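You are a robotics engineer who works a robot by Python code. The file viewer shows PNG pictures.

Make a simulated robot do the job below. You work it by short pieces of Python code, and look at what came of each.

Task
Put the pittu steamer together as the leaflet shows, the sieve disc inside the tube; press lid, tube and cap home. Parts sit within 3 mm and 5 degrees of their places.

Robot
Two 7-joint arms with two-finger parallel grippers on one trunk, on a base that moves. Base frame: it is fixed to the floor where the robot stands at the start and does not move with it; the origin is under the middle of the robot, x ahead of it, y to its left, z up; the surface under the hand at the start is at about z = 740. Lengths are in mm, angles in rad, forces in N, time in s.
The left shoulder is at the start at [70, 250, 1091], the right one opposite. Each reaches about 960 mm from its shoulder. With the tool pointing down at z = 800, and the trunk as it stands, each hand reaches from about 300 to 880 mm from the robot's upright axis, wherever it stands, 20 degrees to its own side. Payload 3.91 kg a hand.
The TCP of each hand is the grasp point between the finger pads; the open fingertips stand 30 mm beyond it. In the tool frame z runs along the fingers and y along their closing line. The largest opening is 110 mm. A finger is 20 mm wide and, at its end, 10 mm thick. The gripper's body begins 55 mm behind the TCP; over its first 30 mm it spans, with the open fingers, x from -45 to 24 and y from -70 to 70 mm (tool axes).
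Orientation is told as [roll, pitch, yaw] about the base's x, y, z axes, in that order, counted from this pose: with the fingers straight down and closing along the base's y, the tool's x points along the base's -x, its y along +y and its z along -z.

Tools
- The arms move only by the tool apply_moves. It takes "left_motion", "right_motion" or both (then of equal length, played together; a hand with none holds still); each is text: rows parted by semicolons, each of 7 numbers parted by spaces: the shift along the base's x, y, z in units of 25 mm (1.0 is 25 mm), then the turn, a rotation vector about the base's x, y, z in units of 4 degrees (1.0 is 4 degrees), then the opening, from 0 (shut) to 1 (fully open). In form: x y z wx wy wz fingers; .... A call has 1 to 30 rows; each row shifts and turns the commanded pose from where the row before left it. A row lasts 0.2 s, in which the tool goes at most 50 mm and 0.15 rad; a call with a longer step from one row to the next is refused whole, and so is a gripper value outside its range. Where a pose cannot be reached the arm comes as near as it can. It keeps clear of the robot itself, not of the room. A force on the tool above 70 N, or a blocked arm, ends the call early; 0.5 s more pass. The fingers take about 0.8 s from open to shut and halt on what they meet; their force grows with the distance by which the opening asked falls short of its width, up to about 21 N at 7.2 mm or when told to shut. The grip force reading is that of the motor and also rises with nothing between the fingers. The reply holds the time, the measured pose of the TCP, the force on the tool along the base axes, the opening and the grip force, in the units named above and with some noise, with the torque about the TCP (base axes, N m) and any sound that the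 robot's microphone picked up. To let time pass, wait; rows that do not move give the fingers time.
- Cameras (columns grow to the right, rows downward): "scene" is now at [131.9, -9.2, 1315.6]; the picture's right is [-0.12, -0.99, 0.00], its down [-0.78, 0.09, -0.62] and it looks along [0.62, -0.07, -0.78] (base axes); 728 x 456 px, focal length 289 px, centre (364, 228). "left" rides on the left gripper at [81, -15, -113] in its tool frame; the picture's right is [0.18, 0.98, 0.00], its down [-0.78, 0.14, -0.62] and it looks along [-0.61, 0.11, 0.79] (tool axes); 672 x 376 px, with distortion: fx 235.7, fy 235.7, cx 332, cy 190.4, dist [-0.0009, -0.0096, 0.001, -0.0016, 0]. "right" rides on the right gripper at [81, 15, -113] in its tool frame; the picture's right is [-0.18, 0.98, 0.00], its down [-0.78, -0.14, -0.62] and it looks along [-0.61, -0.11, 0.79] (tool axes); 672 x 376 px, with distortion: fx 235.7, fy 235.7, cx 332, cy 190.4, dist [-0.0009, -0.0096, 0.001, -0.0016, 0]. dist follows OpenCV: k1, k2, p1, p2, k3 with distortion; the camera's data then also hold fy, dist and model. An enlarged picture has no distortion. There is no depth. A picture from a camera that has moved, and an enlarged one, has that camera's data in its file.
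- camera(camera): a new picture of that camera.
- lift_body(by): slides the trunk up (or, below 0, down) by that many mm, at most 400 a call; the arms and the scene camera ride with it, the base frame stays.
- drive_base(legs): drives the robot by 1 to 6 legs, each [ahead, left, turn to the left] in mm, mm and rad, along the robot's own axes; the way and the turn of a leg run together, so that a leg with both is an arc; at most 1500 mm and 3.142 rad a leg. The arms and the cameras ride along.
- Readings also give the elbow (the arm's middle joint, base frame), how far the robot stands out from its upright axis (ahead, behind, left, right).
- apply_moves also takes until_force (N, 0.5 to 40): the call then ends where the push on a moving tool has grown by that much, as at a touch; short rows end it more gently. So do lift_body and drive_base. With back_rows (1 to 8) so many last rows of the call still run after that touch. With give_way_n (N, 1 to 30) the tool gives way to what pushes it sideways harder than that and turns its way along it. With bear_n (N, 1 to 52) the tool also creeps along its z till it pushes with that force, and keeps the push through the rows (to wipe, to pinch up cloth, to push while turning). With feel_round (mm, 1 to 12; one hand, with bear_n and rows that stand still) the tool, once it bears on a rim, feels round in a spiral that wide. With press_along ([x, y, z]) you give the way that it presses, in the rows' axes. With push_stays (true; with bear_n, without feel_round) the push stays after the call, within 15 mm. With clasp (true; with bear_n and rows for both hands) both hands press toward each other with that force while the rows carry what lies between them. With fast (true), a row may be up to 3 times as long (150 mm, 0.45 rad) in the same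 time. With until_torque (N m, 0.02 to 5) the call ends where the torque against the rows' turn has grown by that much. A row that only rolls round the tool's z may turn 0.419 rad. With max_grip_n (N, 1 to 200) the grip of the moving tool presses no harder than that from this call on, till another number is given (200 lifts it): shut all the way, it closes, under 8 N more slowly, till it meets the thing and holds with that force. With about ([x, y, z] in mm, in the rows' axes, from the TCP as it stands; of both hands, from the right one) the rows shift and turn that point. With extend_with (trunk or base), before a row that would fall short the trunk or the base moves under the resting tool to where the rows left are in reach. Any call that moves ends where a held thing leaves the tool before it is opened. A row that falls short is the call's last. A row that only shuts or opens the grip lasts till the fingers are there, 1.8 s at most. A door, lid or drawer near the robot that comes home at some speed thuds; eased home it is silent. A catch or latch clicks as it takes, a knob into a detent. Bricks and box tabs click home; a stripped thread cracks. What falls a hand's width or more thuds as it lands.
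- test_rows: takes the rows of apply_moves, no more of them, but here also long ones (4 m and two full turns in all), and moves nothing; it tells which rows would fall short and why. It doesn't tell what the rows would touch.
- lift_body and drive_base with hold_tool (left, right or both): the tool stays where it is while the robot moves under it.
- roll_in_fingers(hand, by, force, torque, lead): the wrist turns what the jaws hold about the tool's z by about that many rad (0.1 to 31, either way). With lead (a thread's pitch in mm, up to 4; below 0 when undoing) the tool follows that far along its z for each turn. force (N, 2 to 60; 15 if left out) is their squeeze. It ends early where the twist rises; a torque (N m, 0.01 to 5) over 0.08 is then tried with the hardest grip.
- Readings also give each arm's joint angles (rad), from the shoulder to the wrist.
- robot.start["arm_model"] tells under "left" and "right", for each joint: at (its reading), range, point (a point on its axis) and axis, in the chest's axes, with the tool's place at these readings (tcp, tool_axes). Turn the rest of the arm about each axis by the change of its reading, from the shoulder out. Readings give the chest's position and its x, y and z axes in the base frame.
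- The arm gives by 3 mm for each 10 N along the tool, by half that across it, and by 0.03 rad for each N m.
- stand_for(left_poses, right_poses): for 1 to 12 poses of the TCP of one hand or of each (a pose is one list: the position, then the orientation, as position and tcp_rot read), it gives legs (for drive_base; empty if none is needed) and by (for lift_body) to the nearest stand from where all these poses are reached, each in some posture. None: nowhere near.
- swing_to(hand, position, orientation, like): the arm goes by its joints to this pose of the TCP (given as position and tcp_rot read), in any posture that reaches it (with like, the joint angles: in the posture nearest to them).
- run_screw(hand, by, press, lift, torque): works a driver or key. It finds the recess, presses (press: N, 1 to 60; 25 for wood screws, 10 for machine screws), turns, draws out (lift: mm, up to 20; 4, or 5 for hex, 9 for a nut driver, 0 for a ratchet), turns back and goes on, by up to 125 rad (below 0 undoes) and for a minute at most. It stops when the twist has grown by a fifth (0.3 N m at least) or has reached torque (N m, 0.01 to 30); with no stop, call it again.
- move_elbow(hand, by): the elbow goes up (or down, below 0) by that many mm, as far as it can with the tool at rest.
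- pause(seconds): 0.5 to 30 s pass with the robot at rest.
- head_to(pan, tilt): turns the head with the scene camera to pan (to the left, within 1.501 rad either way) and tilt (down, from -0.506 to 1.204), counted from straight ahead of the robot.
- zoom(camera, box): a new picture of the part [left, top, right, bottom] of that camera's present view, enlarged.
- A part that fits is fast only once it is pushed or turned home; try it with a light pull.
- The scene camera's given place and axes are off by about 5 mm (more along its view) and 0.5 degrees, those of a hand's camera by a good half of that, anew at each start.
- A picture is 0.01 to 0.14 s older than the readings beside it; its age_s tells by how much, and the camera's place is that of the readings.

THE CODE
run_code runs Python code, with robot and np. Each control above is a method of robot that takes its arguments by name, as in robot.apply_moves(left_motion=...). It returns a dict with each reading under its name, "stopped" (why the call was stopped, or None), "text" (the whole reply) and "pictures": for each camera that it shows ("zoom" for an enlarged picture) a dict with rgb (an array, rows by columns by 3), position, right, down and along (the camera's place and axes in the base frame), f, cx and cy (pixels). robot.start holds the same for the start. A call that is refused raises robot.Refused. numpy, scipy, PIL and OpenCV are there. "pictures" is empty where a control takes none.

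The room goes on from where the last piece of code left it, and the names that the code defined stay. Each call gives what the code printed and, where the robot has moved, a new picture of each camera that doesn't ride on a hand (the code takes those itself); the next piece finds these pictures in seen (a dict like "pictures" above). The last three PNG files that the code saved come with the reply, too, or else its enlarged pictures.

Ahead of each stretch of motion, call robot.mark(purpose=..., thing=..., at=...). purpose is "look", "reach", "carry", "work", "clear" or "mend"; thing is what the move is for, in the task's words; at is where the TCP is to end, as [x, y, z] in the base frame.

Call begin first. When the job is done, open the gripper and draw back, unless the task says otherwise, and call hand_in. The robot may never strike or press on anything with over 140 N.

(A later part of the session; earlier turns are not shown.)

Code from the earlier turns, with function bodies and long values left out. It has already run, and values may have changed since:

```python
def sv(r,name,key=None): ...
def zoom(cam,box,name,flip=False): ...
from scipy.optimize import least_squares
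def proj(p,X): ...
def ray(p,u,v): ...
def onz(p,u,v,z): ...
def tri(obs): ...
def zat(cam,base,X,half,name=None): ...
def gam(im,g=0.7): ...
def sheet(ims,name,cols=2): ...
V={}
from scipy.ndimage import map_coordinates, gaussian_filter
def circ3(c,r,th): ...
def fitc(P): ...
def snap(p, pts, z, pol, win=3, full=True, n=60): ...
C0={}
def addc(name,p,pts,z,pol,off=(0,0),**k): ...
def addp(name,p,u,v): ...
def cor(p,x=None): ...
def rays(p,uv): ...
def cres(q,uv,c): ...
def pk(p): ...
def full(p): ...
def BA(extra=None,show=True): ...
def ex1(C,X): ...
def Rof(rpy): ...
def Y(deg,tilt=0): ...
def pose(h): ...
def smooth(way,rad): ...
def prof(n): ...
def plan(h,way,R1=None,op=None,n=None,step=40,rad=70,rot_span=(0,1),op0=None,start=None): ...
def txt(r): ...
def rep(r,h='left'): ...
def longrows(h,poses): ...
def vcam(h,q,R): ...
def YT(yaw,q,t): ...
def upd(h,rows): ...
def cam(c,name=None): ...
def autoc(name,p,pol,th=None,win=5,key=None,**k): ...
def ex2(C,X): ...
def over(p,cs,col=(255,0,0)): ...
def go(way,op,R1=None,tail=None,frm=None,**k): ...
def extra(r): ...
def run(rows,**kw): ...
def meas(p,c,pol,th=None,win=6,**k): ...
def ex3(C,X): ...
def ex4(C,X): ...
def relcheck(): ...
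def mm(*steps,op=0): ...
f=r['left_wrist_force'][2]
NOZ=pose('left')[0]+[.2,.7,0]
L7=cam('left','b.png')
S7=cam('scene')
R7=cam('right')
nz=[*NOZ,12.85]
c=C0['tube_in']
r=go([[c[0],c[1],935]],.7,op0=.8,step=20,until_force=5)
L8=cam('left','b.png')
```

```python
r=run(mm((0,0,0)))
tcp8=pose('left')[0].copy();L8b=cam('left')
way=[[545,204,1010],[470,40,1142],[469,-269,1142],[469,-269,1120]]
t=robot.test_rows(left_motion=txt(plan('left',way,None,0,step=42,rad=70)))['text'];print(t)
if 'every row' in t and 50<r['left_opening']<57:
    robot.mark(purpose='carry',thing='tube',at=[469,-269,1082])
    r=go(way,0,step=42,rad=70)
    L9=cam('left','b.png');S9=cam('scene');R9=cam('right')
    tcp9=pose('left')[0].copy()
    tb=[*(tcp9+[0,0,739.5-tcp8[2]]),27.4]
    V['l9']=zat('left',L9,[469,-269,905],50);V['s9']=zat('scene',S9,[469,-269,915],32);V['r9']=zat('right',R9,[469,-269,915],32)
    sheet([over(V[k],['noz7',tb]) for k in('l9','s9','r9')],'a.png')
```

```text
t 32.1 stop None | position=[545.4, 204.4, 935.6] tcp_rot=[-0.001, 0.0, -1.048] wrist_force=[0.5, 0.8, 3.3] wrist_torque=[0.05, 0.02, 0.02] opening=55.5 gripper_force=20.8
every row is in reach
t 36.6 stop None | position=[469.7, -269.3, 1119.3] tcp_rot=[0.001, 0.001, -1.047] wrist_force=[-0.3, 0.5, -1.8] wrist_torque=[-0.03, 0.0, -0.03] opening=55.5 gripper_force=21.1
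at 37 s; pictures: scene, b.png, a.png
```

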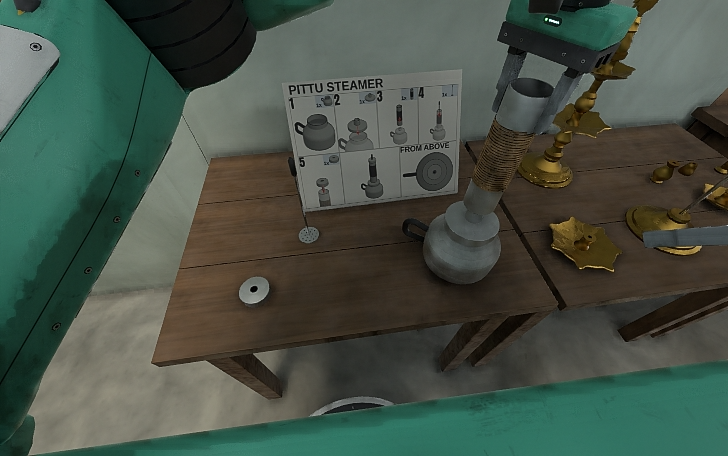

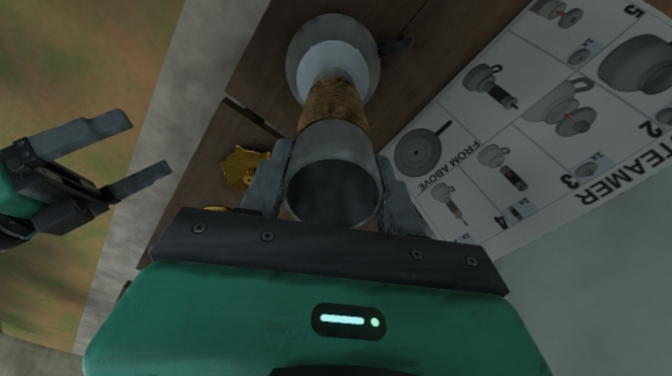

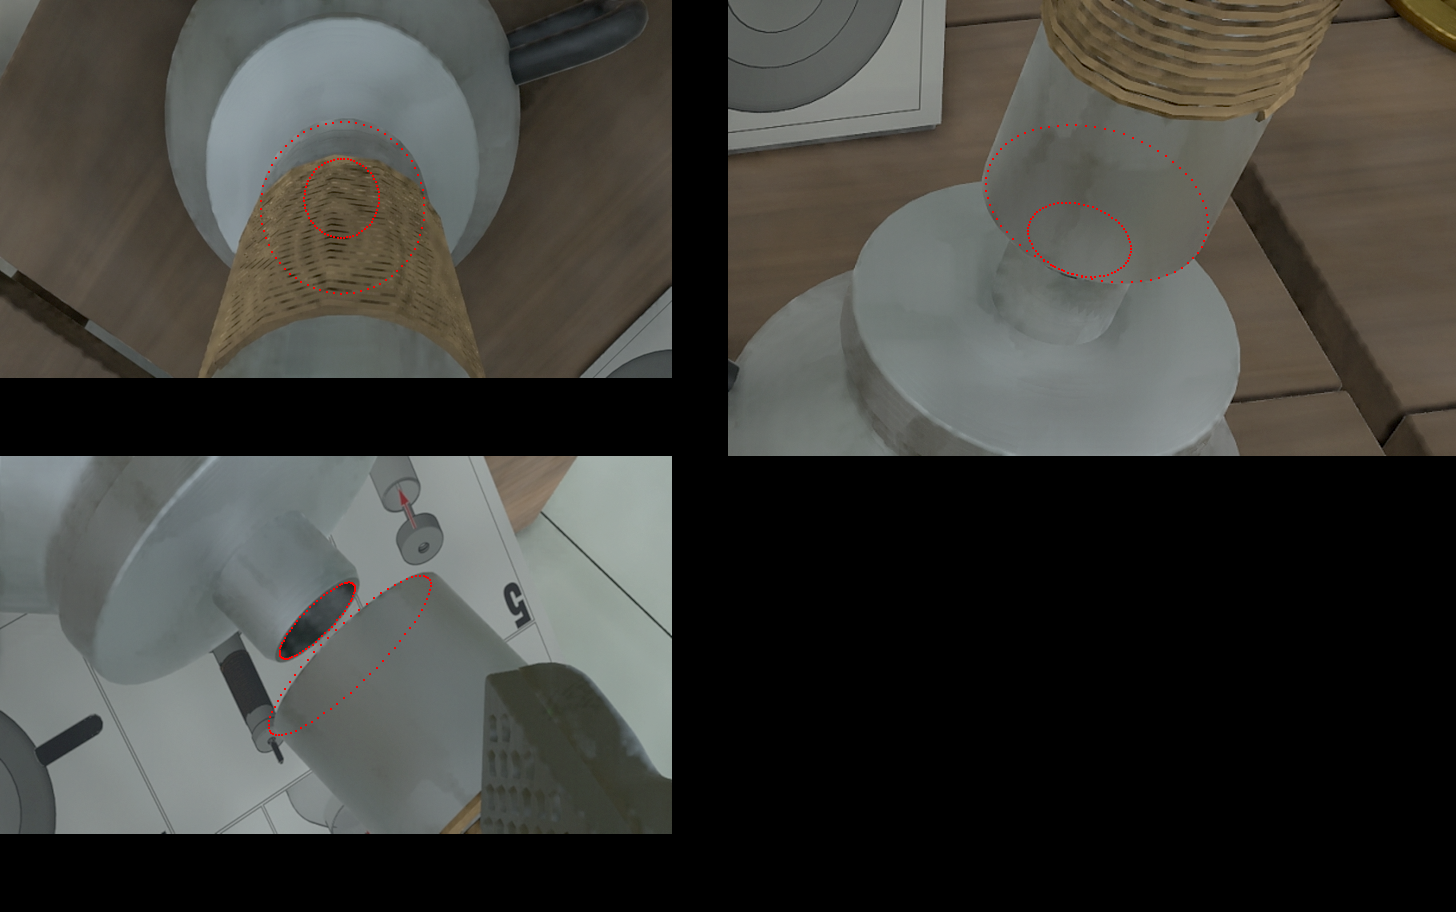

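```python
def sil(p,c,rad,zs,win=7,show=True):
    # lateral offset (mm) of a vertical cylinder's outline from the assumed centre c, seen from p
    q=full(p);g=gaussian_filter(p['rgb'].astype(float),(.8,.8,0))
    d=np.array(c[:2])-q['position'][:2];D=np.linalg.norm(d);d/=D;n=np.array([-d[1],d[0]])
    res=[]
    for sg in(1,-1):
        m=sg*n*np.sqrt(1-(rad/D)**2)-d*rad/D;e=[]
        s=np.arange(-win/3,win/3,.02)
        for zz in zs:
            f=lambda o:np.stack([map_coordinates(g[...,k],proj(q,np.c_[np.array(c[:2])+np.outer(rad+s+o,m),np.full(len(s),zz)]).T[::-1],order=1) for k in range(3)],1)
            e.append(s[np.linalg.norm(f(.2)-f(-.2),axis=1).argmax()])
        res.append(np.array(e))
    a,b=np.median(res[0]),np.median(res[1])
    if show: print(p['cam'],'n',n.round(2),'off %.2f r %.2f'%((a-b)/2,rad+(a+b)/2),res[0].round(1),res[1].round(1))
    return n,(a-b)/2
cN=C0['noz7']
A=[];B=[]
for k in('s9','r9'):
    n,o1=sil(V[k],cN,27.8,np.arange(926,942,3));n,o2=sil(V[k],cN,51.3,np.arange(867,878,2));sil(V[k],cN,15.8,np.arange(890,904,3))
    A.append(n);B.append(o1-o2)
print(np.linalg.solve(A,B))
m1,_=meas(V['l9'],[cN[0],cN[1],879,51],-1,th=(20,240),win=5)
m2,_=meas(V['l9'],[tb[0],tb[1]+1,923.5,27.7],0,th=(70,190),win=4)
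sheet([over(V['l9'],[m1,m2])],'a.png',1)
```

```text
scene n [0.6 0.8] off 0.61 r 28.02 [0.8 0.9 0.8 0.9 0.8 0.8] [-0.5 -0.4 -0.4 -0.4 -0.4  1.2]
scene n [0.6 0.8] off 0.01 r 51.06 [-1.6 -1.1 -0.4 -0.1  0.1 -0. ] [-1.3 -0.8 -0.7  2.1  0.5  0.2]
scene n [0.6 0.8] off -0.09 r 16.00 [0.1 0.  0.1 0.1 1. ] [0.3 0.3 0.3 0.3 0.3]
right n [-0.68  0.73] off 0.76 r 27.93 [0.9 0.9 0.9 0.9 0.9 0.9] [ 1.2  1.8 -0.6 -0.7 -0.6 -0.6]
right n [-0.68  0.73] off -1.63 r 50.59 [-2.3 -2.3 -2.3 -2.3 -2.3 -2.3] [0.2 0.1 0.6 1.2 1.7 2.2]
right n [-0.68  0.73] off -0.20 r 16.27 [0.3 0.3 0.2 0.7 0.2] [-0.  -0.1  0.7  1.6  2.3]
[-1.48058873  1.87435046]
meas left 58 [ 469.58 -269.15] 50.88 0.25
meas left 42 [ 469.42 -268.28] 27.61 0.08
at 37 s; pictures: a.png
```

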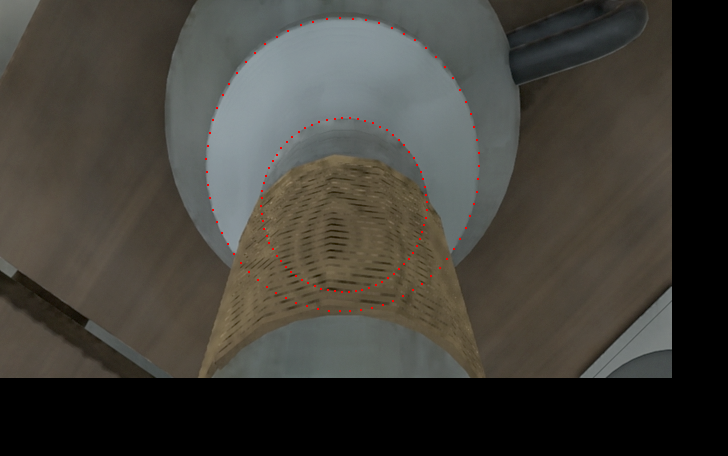

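```python
r=run(mm((0,-.6,-5),(0,-.3,-5),*[(0,0,-4)]*9),until_force=8)
def tubecheck():
    S=cam('scene');R=cam('right');t=np.array(tb);t[:3]+=pose('left')[0]-tcp9+[-.4,1,0]
    a=zat('scene',S,[469,-269,895],32);b=zat('right',R,[469,-269,895],32);c=zat('scene',S,[469,-269,1085],50)
    sheet([over(a,[t]),over(b,[t]),c,b],'a.png');print(t)
tubecheck()
```

```text
t 39.4 stop stopped in row 11 (left hand): the force on the tool changed by as much as was asked; the commanded pose now lies on the row's line, as far along as the tool got | position=[469.9, -269.0, 1079.9] tcp_rot=[-0.001, -0.001, -1.047] wrist_force=[-0.1, -0.3, -1.6] wrist_torque=[-0.08, 0.06, 0.0] opening=55.5 gripper_force=21.5
>> heard: snap
>> stopped in row 11 (left hand): the force on the tool changed by as much as was asked; the commanded pose now lies on the row's line, as far along as the tool got
[ 469.5 -268.   883.8   27.4]
at 39 s; pictures: scene, a.png
```

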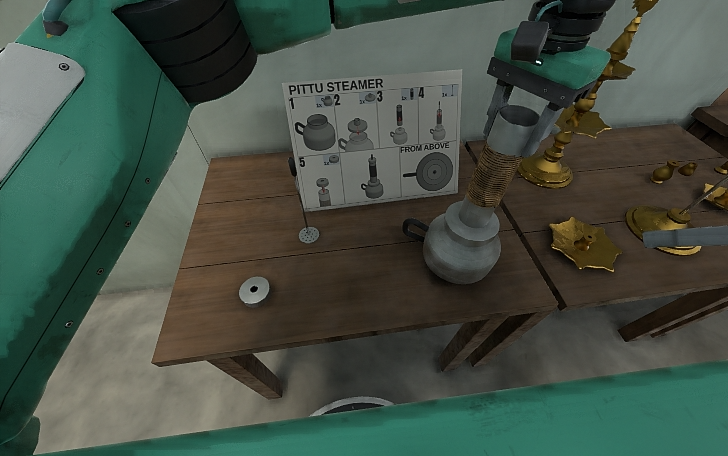

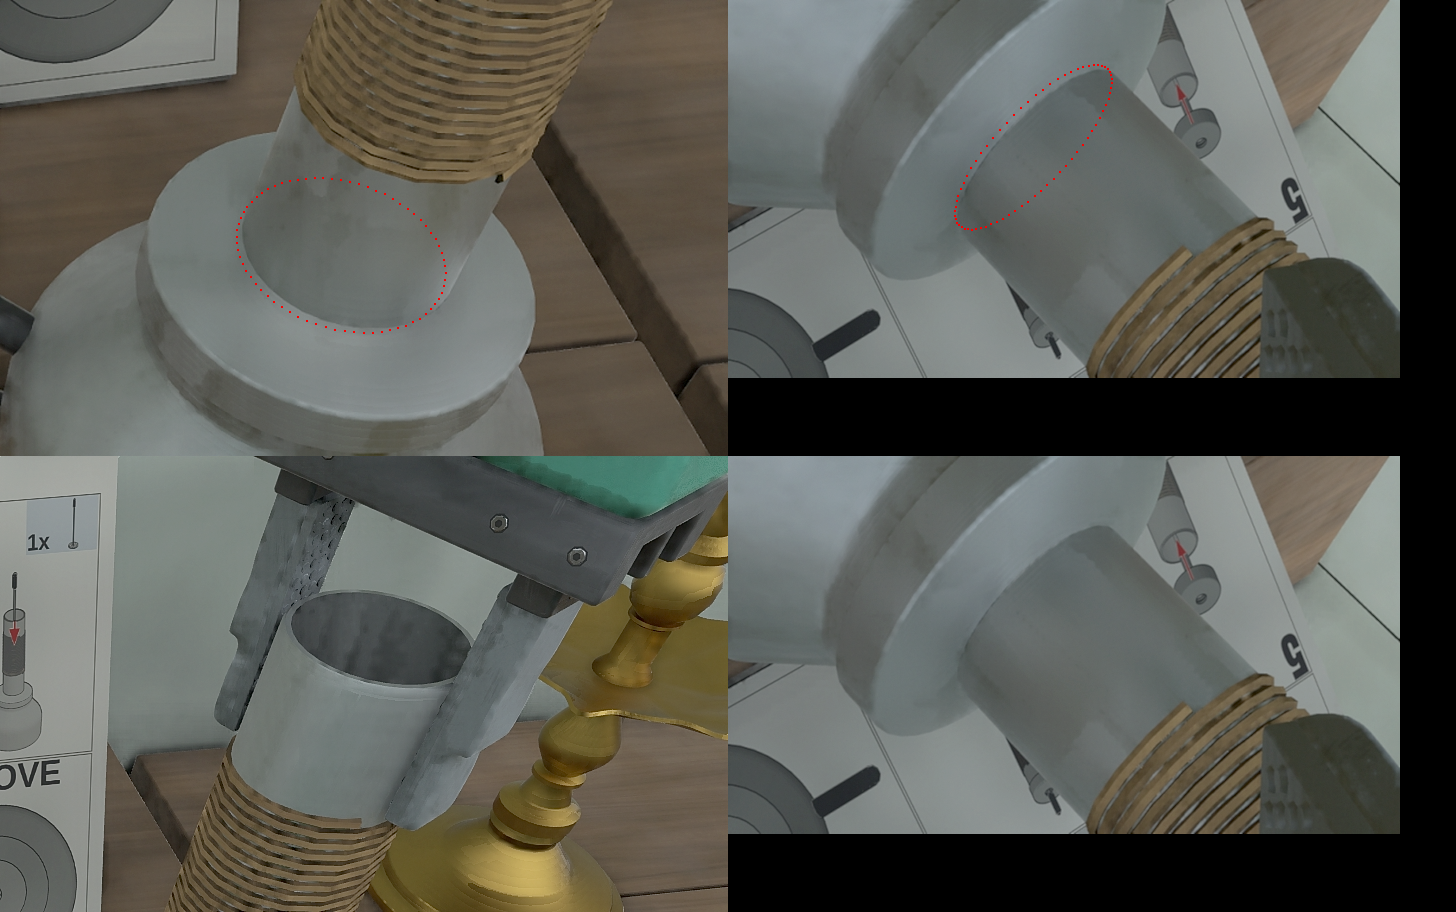

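```python
robot.mark(purpose='work',thing='tube',at=[469.9,-269,1079])
r=run(mm(*[(0,0,0)]*5),bear_n=28)
zp=r['left_position'][2];f=r['left_wrist_force'][2]
d=f*.4+4.5
r=run(mm((0,0,d*.35),(0,0,d*.35),(0,0,d*.2),(0,0,d*.1),(0,0,0),(0,0,0)));print(r.get('left_mean force'))
tubecheck()
```

```text
t 40.6 stop None | position=[468.6, -269.4, 1075.6] tcp_rot=[0.0, -0.004, -1.043] wrist_force=[0.0, -0.1, 21.2] wrist_torque=[0.03, 0.02, 0.04] opening=55.0 gripper_force=20.0
t 41.9 stop None | position=[470.5, -270.3, 1077.8] tcp_rot=[-0.001, 0.001, -1.046] wrist_force=[-0.1, 0.4, -6.8] wrist_torque=[-0.07, 0.02, 0.01] opening=55.3 gripper_force=20.9
[-0.32, 0.27, -6.16]
[ 470.1 -269.3  881.7   27.4]
at 42 s; pictures: scene, a.png
```

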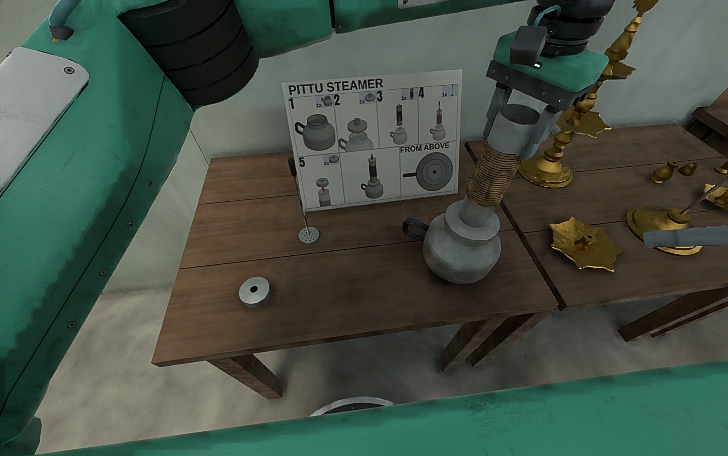

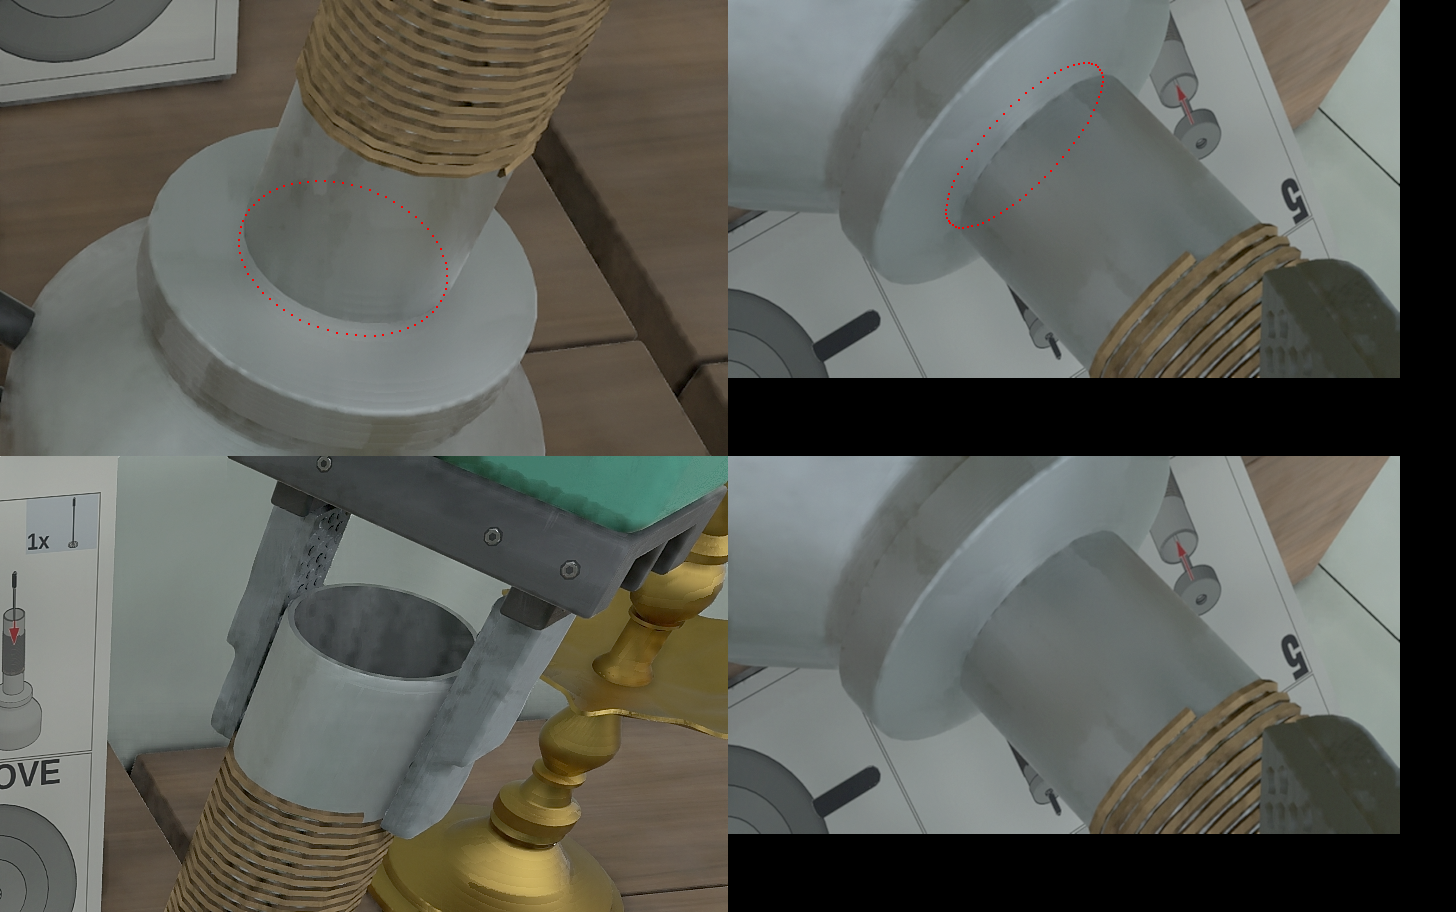

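```python
print('handle top',tri([(full(V['r_handle']),1160-728,712-456),(full(V['s7t']),1343-728,489-456)]))
way=[[470,-270,1165],[575,63.5,1130],[575,63.5,1025]]
t=robot.test_rows(left_motion=txt(plan('left',way,None,.7,step=42,rad=40)))['text'];print(t)
if 'every row' in t:
    robot.mark(purpose='clear',thing='tube',at=[470,-270,1150])
    r=run(mm((0,0,-2.2),(0,0,-1.8),(0,0,0))+mm((0,0,0),op=.75))
    robot.mark(purpose='reach',thing='sieve disc',at=[575,63.5,972])
    rows=plan('left',way,None,.75,step=42,rad=40)
    rows[:,6]=np.interp(np.arange(len(rows)),[0,6,10],[.75,.75,.45])
    r=run(rows)
    L10=cam('left','b.png');S10=cam('scene')
    V['l10']=zat('left',L10,[575,63.5,850],70);V['l10d']=zat('left',L10,[575,63.5,743],32);V['l10h']=zat('left',L10,[575,63.5,960],32);V['s10']=zat('scene',S10,[470,-270,1096],38)
    tt=[470,-270,1096,25.3]
    sheet([over(V['l10'],['disc']),over(V['l10d'],['disc']),over(V['l10h'],[[575,63.5,977,3.5],[575,63.5,970,6]]),over(V['s10'],[tt])],'a.png')
```

```text
handle top (array([574. ,  63.1, 973.5]), [0.2, 0.2])
every row is in reach
t 43.2 stop None | position=[470.5, -268.6, 1075.2] tcp_rot=[0.001, 0.0, -1.046] wrist_force=[-0.2, -0.6, 0.2] wrist_torque=[0.02, -0.01, -0.02] opening=82.6 gripper_force=0.0
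t 46.8 stop None | position=[574.6, 63.1, 1022.8] tcp_rot=[0.0, -0.001, -1.05] wrist_force=[0.2, 0.2, 0.1] wrist_torque=[0.03, 0.03, -0.02] opening=49.2 gripper_force=0.0
at 47 s; pictures: scene, b.png, a.png
```

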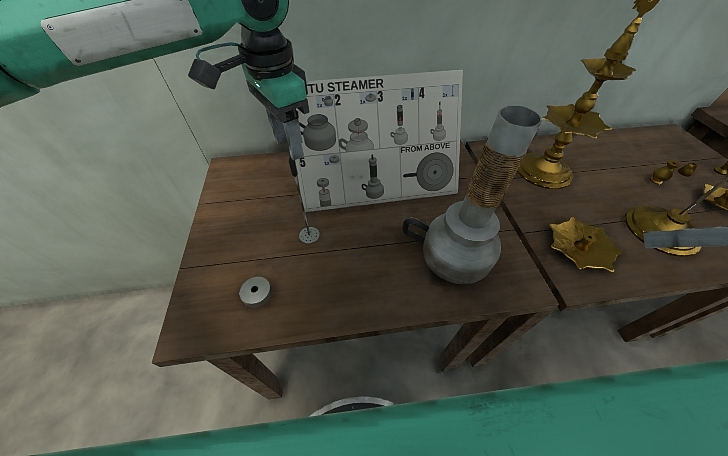

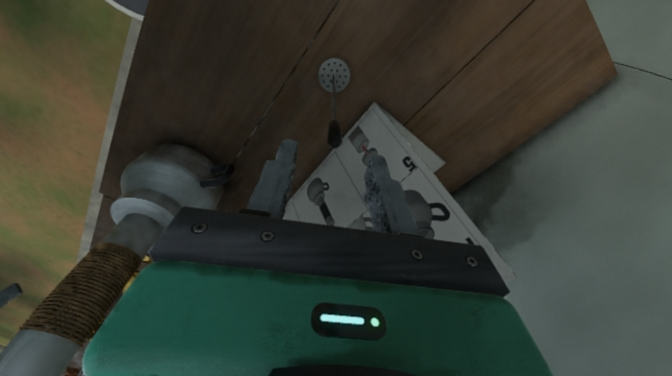

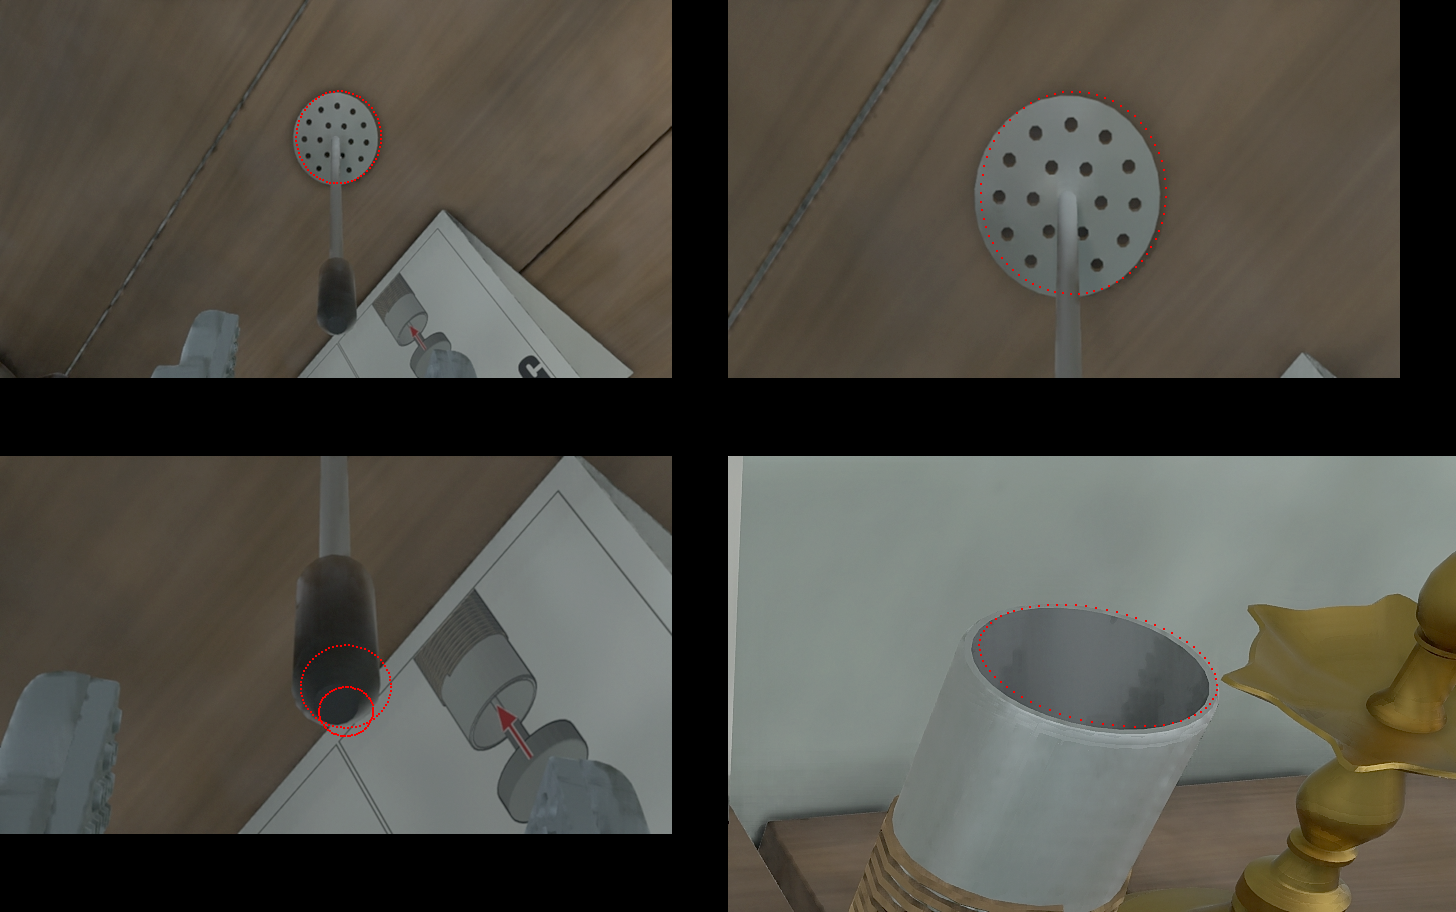

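```python
print(onz(full(V['l10h']),336,707-456,973.8))
md,_=meas(V['l10d'],[573.6,62.4,742.9,24.5],-1)
r=go([[573.7,62.8,969]],.35,op0=.45,step=18)
L11=cam('left','b.png')
V['l11h']=zat('left',L11,[574,63,958],50);V['l11d']=zat('left',L11,[574,63,743],32)
md,_=meas(V['l11d'],[573.6,62.4,742.9,24.5],-1)
tcp=pose('left')[0]
sheet([over(V['l11h'],[[tcp[0],tcp[1],974,3]]),over(V['l11d'],[[tcp[0],tcp[1],743,24.5]])],'a.png')
```

```text
[574.7149146   61.93124318 973.8       ]
meas left 57 [574.28  61.84] 24.49 0.05
t 48.3 stop None | position=[573.4, 62.6, 969.4] tcp_rot=[-0.003, 0.001, -1.048] wrist_force=[0.1, 0.7, -0.4] wrist_torque=[0.0, 0.01, -0.02] opening=38.3 gripper_force=0.0
meas left 56 [574.43  63.84] 24.54 0.04
at 48 s; pictures: scene, b.png, a.png
```

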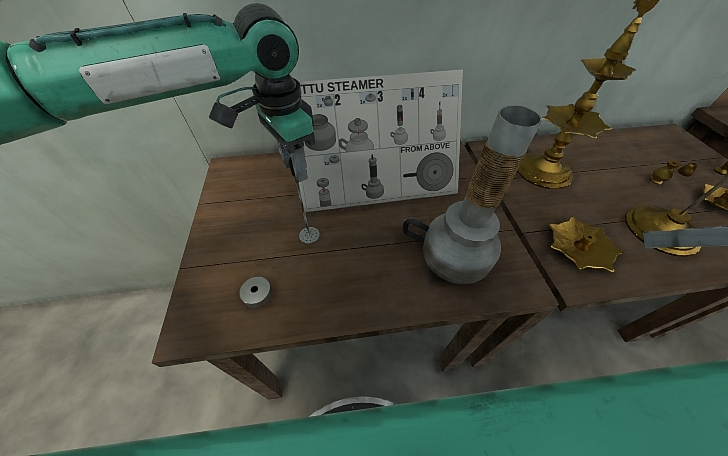

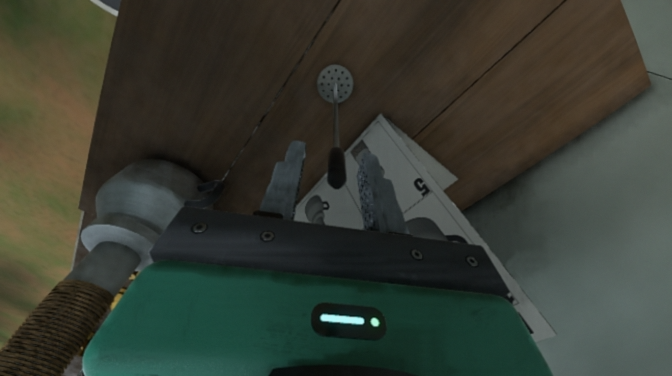

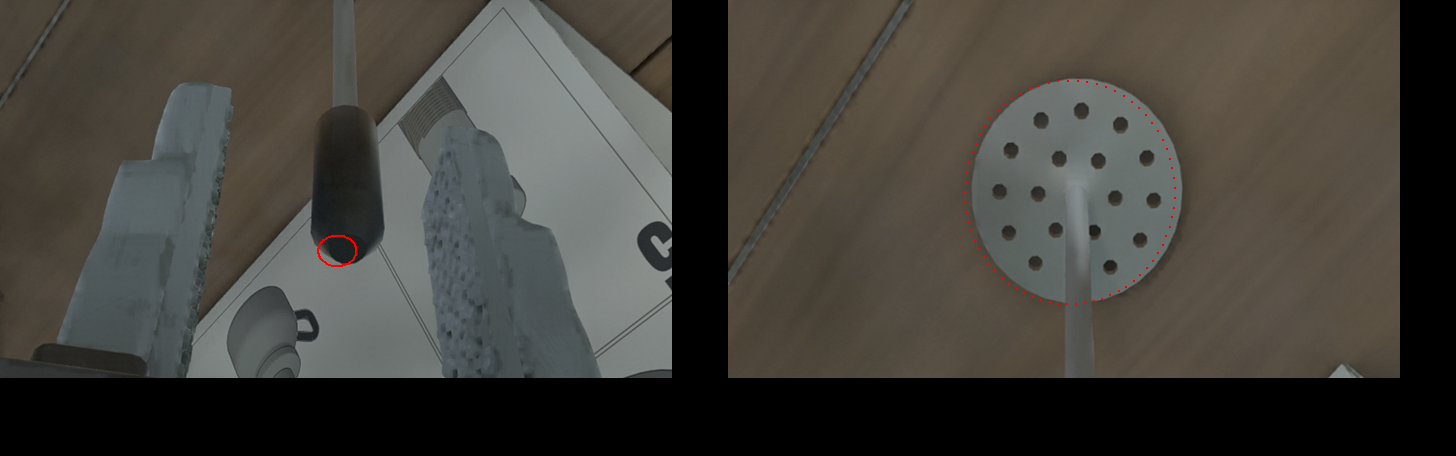

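```python
r=run(mm((1.2,.7,0),op=.22)+mm((0,0,0),op=0))
tcp11=pose('left')[0].copy()
if 8<r['left_opening']<14:
    robot.mark(purpose='carry',thing='sieve disc',at=[470.5,-268.6,1140])
    r=robot.lift_body(by=300);rep(r);extra(r);print(r['chest position'])
    way=[[570,40,1352],[470.3,-268.5,1352],[470.3,-268.5,1336]]
    t=robot.test_rows(left_motion=txt(plan('left',way,None,0,step=36,rad=70)))['text'];print(t)
    L12=cam('left','b.png')
```

```text
t 49.4 stop None | position=[575.4, 62.6, 968.8] tcp_rot=[-0.003, 0.003, -1.048] wrist_force=[1.7, -0.2, 0.5] wrist_torque=[0.0, -0.05, -0.02] opening=11.1 gripper_force=21.2
t 53.7 stop None | position=[573.7, 61.9, 1268.3] tcp_rot=[-0.004, 0.003, -1.048] wrist_force=[-0.7, 0.7, -0.2] wrist_torque=[0.0, -0.02, -0.02] opening=11.0 gripper_force=21.0
[3.2, -0.9, 1393.5]
every row is in reach
at 54 s; pictures: scene, b.png
```

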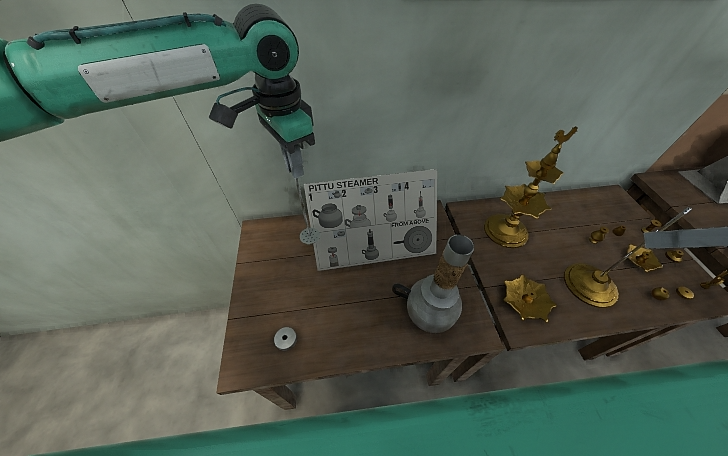

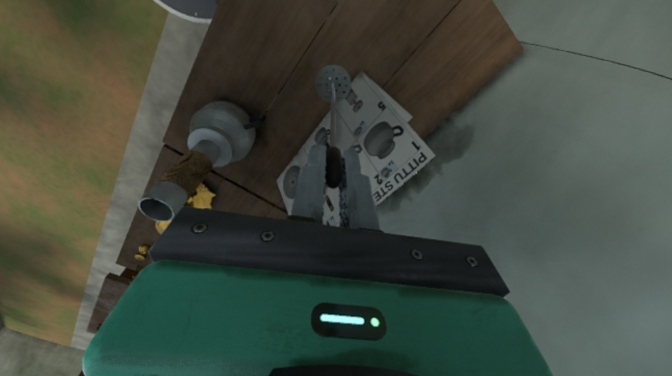

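```python
tcp=pose('left')[0];S12=cam('scene');R12=cam('right')
dz=742.9-tcp11[2]
V['l12d']=zat('left',L12,tcp+[0,0,dz],32);V['l12h']=zat('left',L12,tcp+[0,0,-10],40);V['s12d']=zat('scene',S12,tcp+[0,0,-120],50);V['r12t']=zat('right',R12,[470,-269,1096],32);V['s12t']=zat('scene',S12,[470,-269,1096],38);V['l12t']=zat('left',L12,[470,-269,1096],32)
dd=[tcp[0],tcp[1],tcp[2]+dz,24.5];hh=[tcp[0],tcp[1],tcp[2]+5,3];tt=[470.3,-268.5,1096,25.3]
sheet([over(V['l12d'],[dd]),over(V['l12h'],[hh]),over(V['s12d'],[dd,hh])],'a.png')
sheet([over(V[k],[tt]) for k in('r12t','s12t','l12t')],'b.png')
```

```text
at 54 s; pictures: a.png, b.png
```

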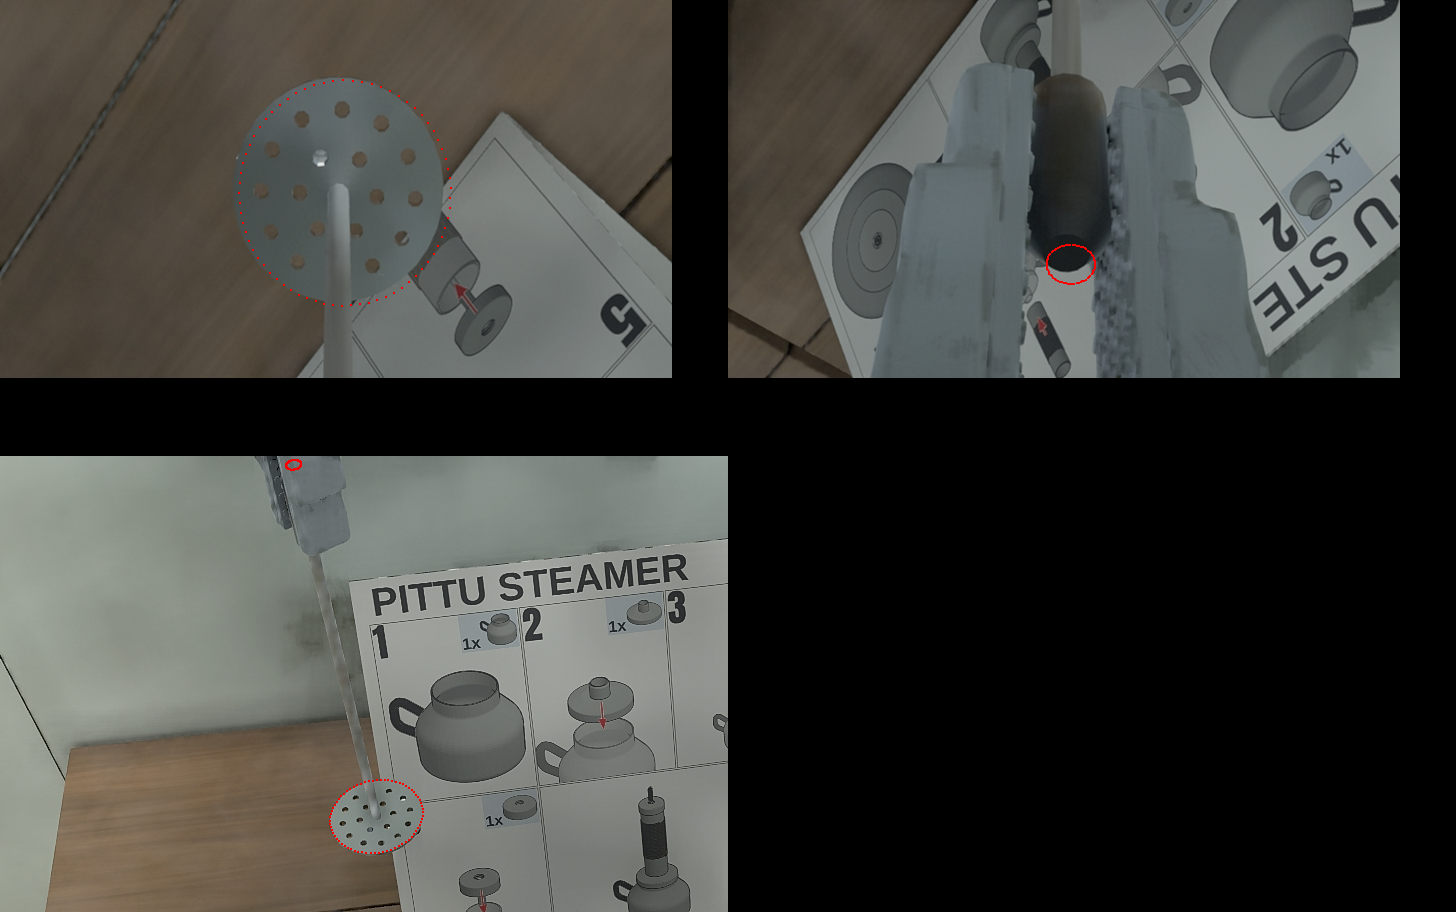

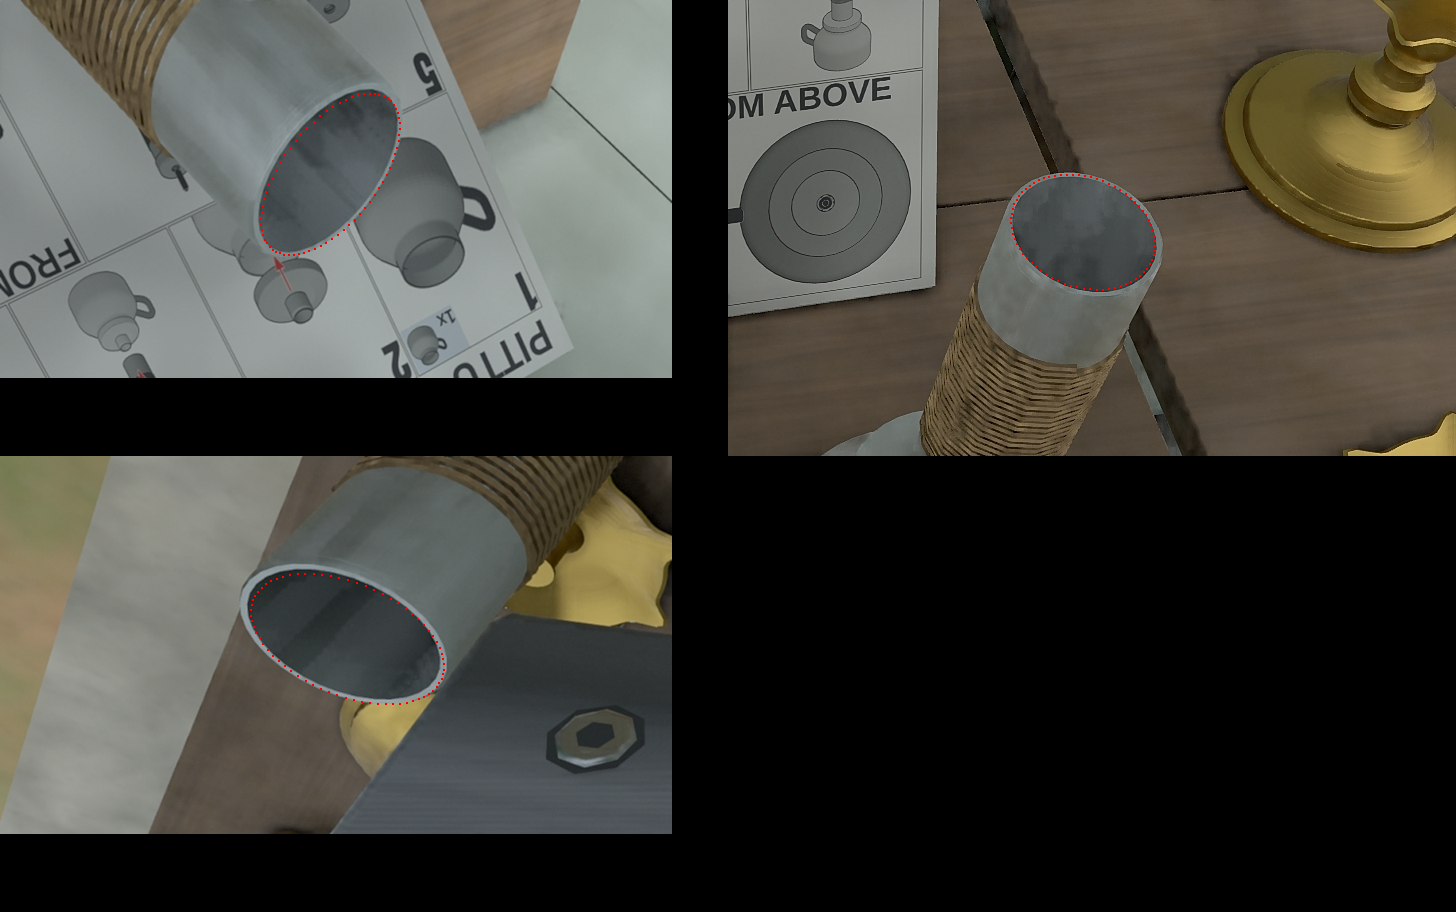

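```python
C0['mouth']=np.array(tt)
for k in('r12t','s12t','l12t'): autoc('mouth',V[k],1,win=6)
autoc('mouth',V['s10'],1,win=10)
BA(ex4,show=False);print(C0['mouth'])
r=go([[570,40,1352],[470.5,-268.3,1352],[470.5,-268.3,1334]],0,step=36,rad=70)
def disccheck():
    global L13,S13,R13
    tcp=pose('left')[0];L13=cam('left');S13=cam('scene');R13=cam('right')
    X=C0['mouth'][:3]+[0,0,5]
    V['l13']=zat('left',L13,X,24);V['s13']=zat('scene',S13,X,22);V['r13']=zat('right',R13,X,24)
    dd=[tcp[0],tcp[1],tcp[2]+dz,24.5]
    sheet([over(V[k],['mouth',dd]) for k in('l13','s13','r13')]+[V['l13']],'a.png');return dd
dd=disccheck()
```

```text
mouth right 56 [ 463.2 -273.3] 24.99 0.07
mouth scene 59 [ 468.5 -265.3] 25.71 0.08
mouth left 56 [ 470.2 -264.8] 24.99 0.07
mouth scene 60 [ 477.3 -272.6] 26.22 0.13
[ 469.33085895 -268.69033389 1095.15687033   25.31307044]
t 57.5 stop None | position=[471.4, -266.2, 1335.7] tcp_rot=[-0.003, 0.003, -1.048] wrist_force=[0.4, -0.6, -0.4] wrist_torque=[-0.02, -0.01, -0.02] opening=11.0 gripper_force=21.0
at 57 s; pictures: scene, a.png
```

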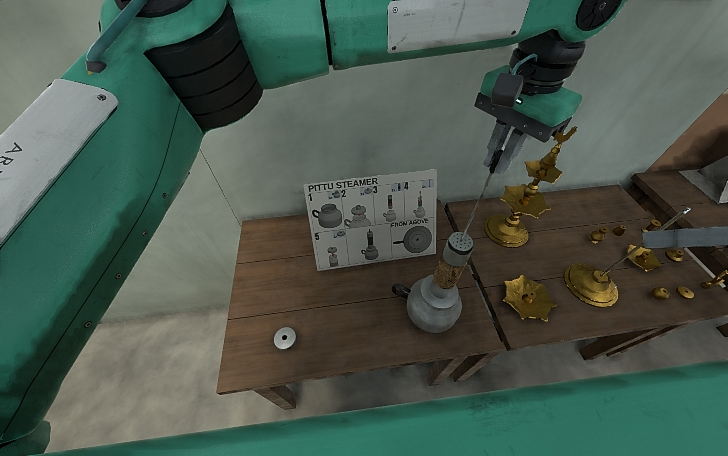

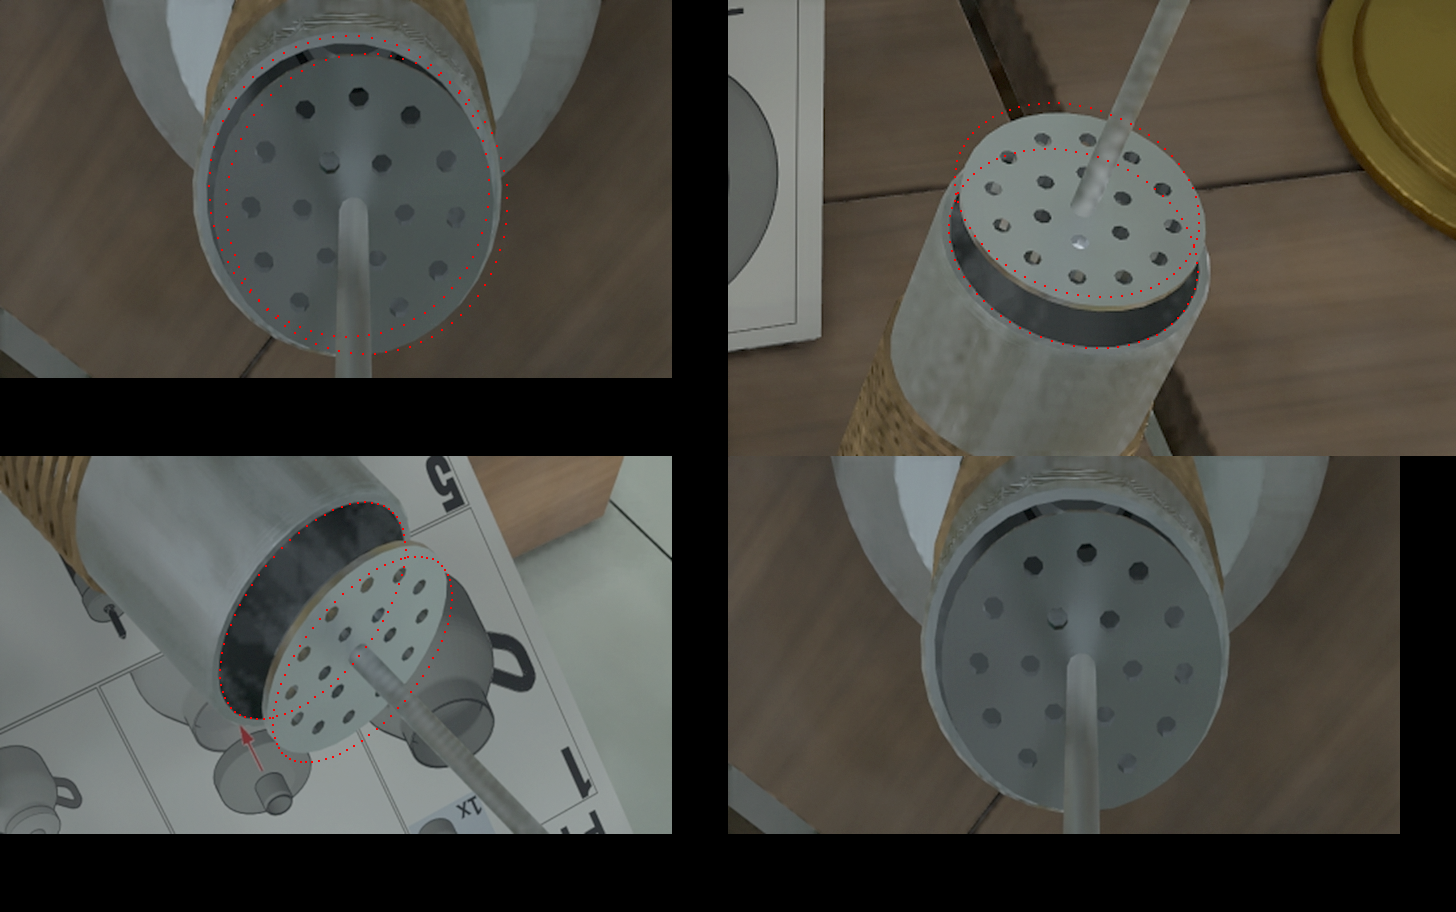

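```python
addc('d13',V['s13'],[(962,190),(990,133),(1055,113),(1160,152),(1205,225),(1170,290),(1100,306),(1010,272)],1109,0,off=(728,0))
addc('d13',V['r13'],[(420,547),(447,585),(410,675),(350,733),(295,753),(268,715),(290,645),(350,577)],1109,0,off=(0,456))
addc('d13',V['l13'],[(355,55),(280,82),(230,150),(220,215),(260,315),(350,355),(440,320),(490,215),(455,105)],1109,0)
addc('mouth',V['l13'],[(213,240),(212,165),(255,88),(320,48),(380,45),(450,85),(490,150)],1095,1,full=False)
autoc('mouth',V['s13'],1,th=(70,215),win=3);autoc('mouth',V['r13'],1,th=(135,315),win=3)
def ex5(C,X): return ex4(C,X)+[(C['d13'][3]-C['disc'][3])/.05]
BA(ex5,show=False);print(C0['mouth'],C0['d13'],C0['mouth']-C0['d13'])
sheet([over(V[k],['mouth','d13']) for k in('l13','s13','r13')],'a.png')
```

```text
d13 scene 48 [ 469.1 -264.1] 24.82 0.08
d13 right 49 [ 463.4 -271.5] 24.02 0.09
d13 left 36 [ 472.8 -268. ] 24.51 0.08
mouth left 54 [ 472.8 -269.8] 25.41 0.04
mouth scene 60 [ 469.1 -265.9] 25.9 0.05
mouth right 60 [ 464.1 -272.5] 25.13 0.06
[ 469.57489773 -269.20662535 1095.2936169    25.34661454] [ 469.72822515 -267.50182889 1108.79746074   24.47388439] [ -0.15332742  -1.70479647 -13.50384384   0.87273014]
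at 57 s; pictures: a.png
```

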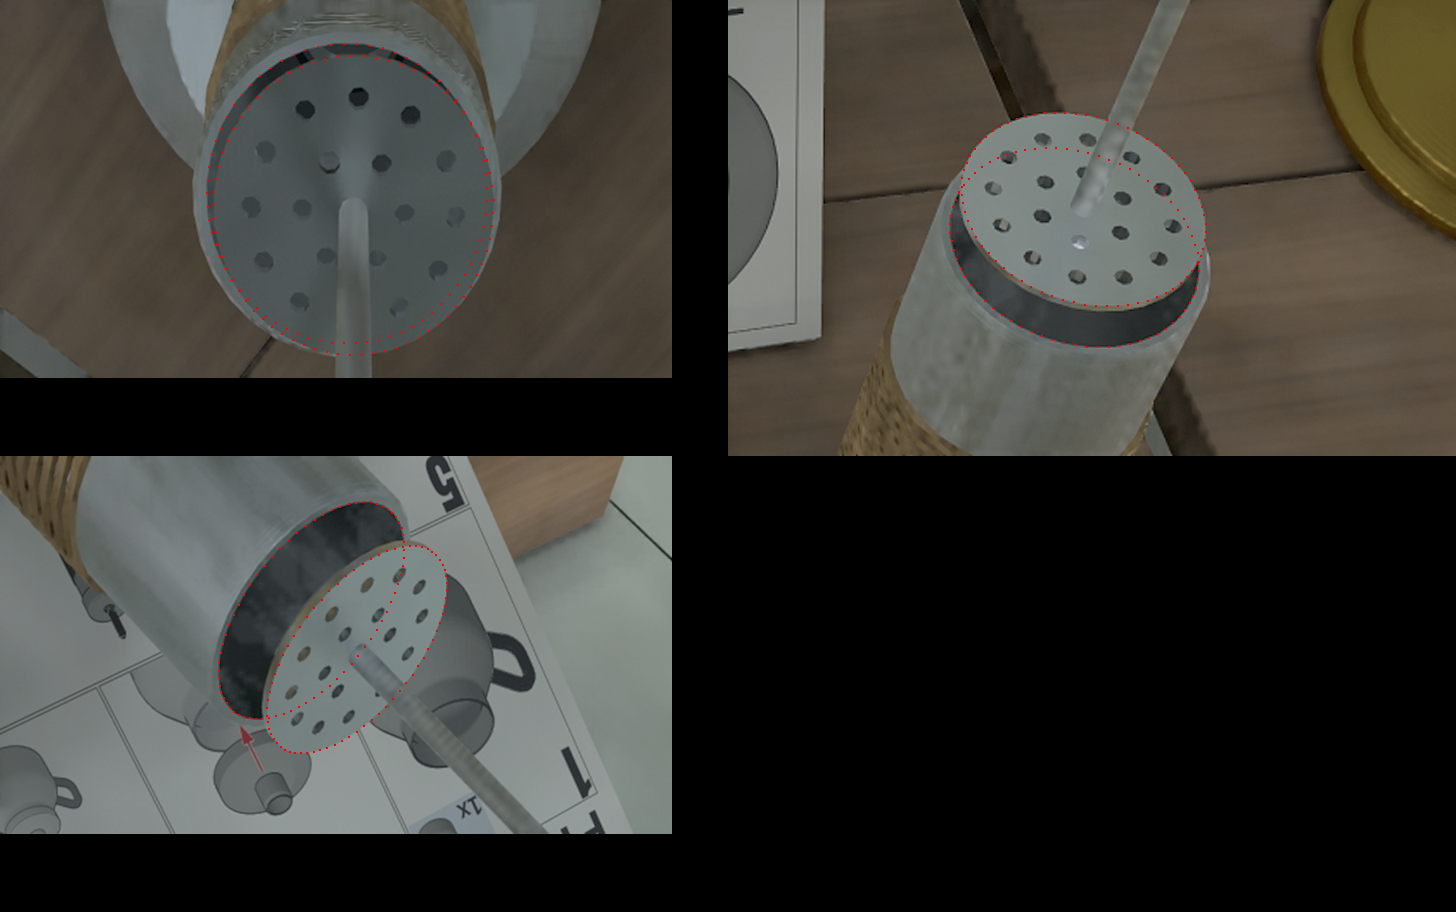

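```python
tcp13=pose('left')[0].copy()
r=run(mm((-.15,-1.2,-4.5),(0,-.5,-4)))
def relfit(views,specs):
    # per-view edge points -> joint fit of circles with fixed radii
    out=[]
    for c,pol,ths,win in specs:
        obs=[]
        for p,th in zip(views,ths):
            if th is False: continue
            m,o=meas(p,c,pol,th=th,win=win);obs.append((full(p),o))
        s=least_squares(lambda x:np.concatenate([cres(q,o,np.r_[x,c[3]]) for q,o in obs]),np.array(c[:3],float),loss='soft_l1',f_scale=.5)
        out.append(np.r_[s.x,c[3]])
    return out
dd=disccheck()
dd=C0['d13'].copy();dd[:3]+=pose('left')[0]-tcp13
m,d=relfit([V['s13'],V['r13']],[(C0['mouth'],1,[(80,205),(150,300)],4),(dd,0,[None,None],4)])
print(m,d,m-d)
sheet([over(V[k],[m,d]) for k in('s13','r13')]+[V['l13'],V['r13']],'a.png')
```

```text
t 58.1 stop None | position=[470.6, -268.5, 1327.2] tcp_rot=[-0.004, 0.003, -1.048] wrist_force=[0.2, -0.8, 0.3] wrist_torque=[-0.01, 0.0, -0.03] opening=11.0 gripper_force=20.7
meas scene 57 [ 469.56 -269.06] 25.37 0.04
meas right 60 [ 469.65 -269.19] 25.37 0.05
meas scene 21 [ 469.14 -269.28] 24.74 0.25
meas right 38 [ 468.8  -269.47] 25.18 0.36
[ 469.68625999 -269.09834252 1095.19262823   25.34661454] [ 468.56907687 -269.52772433 1100.24704541   24.47388439] [ 1.11718312  0.42938181 -5.05441718  0.87273014]
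at 58 s; pictures: scene, a.png
```

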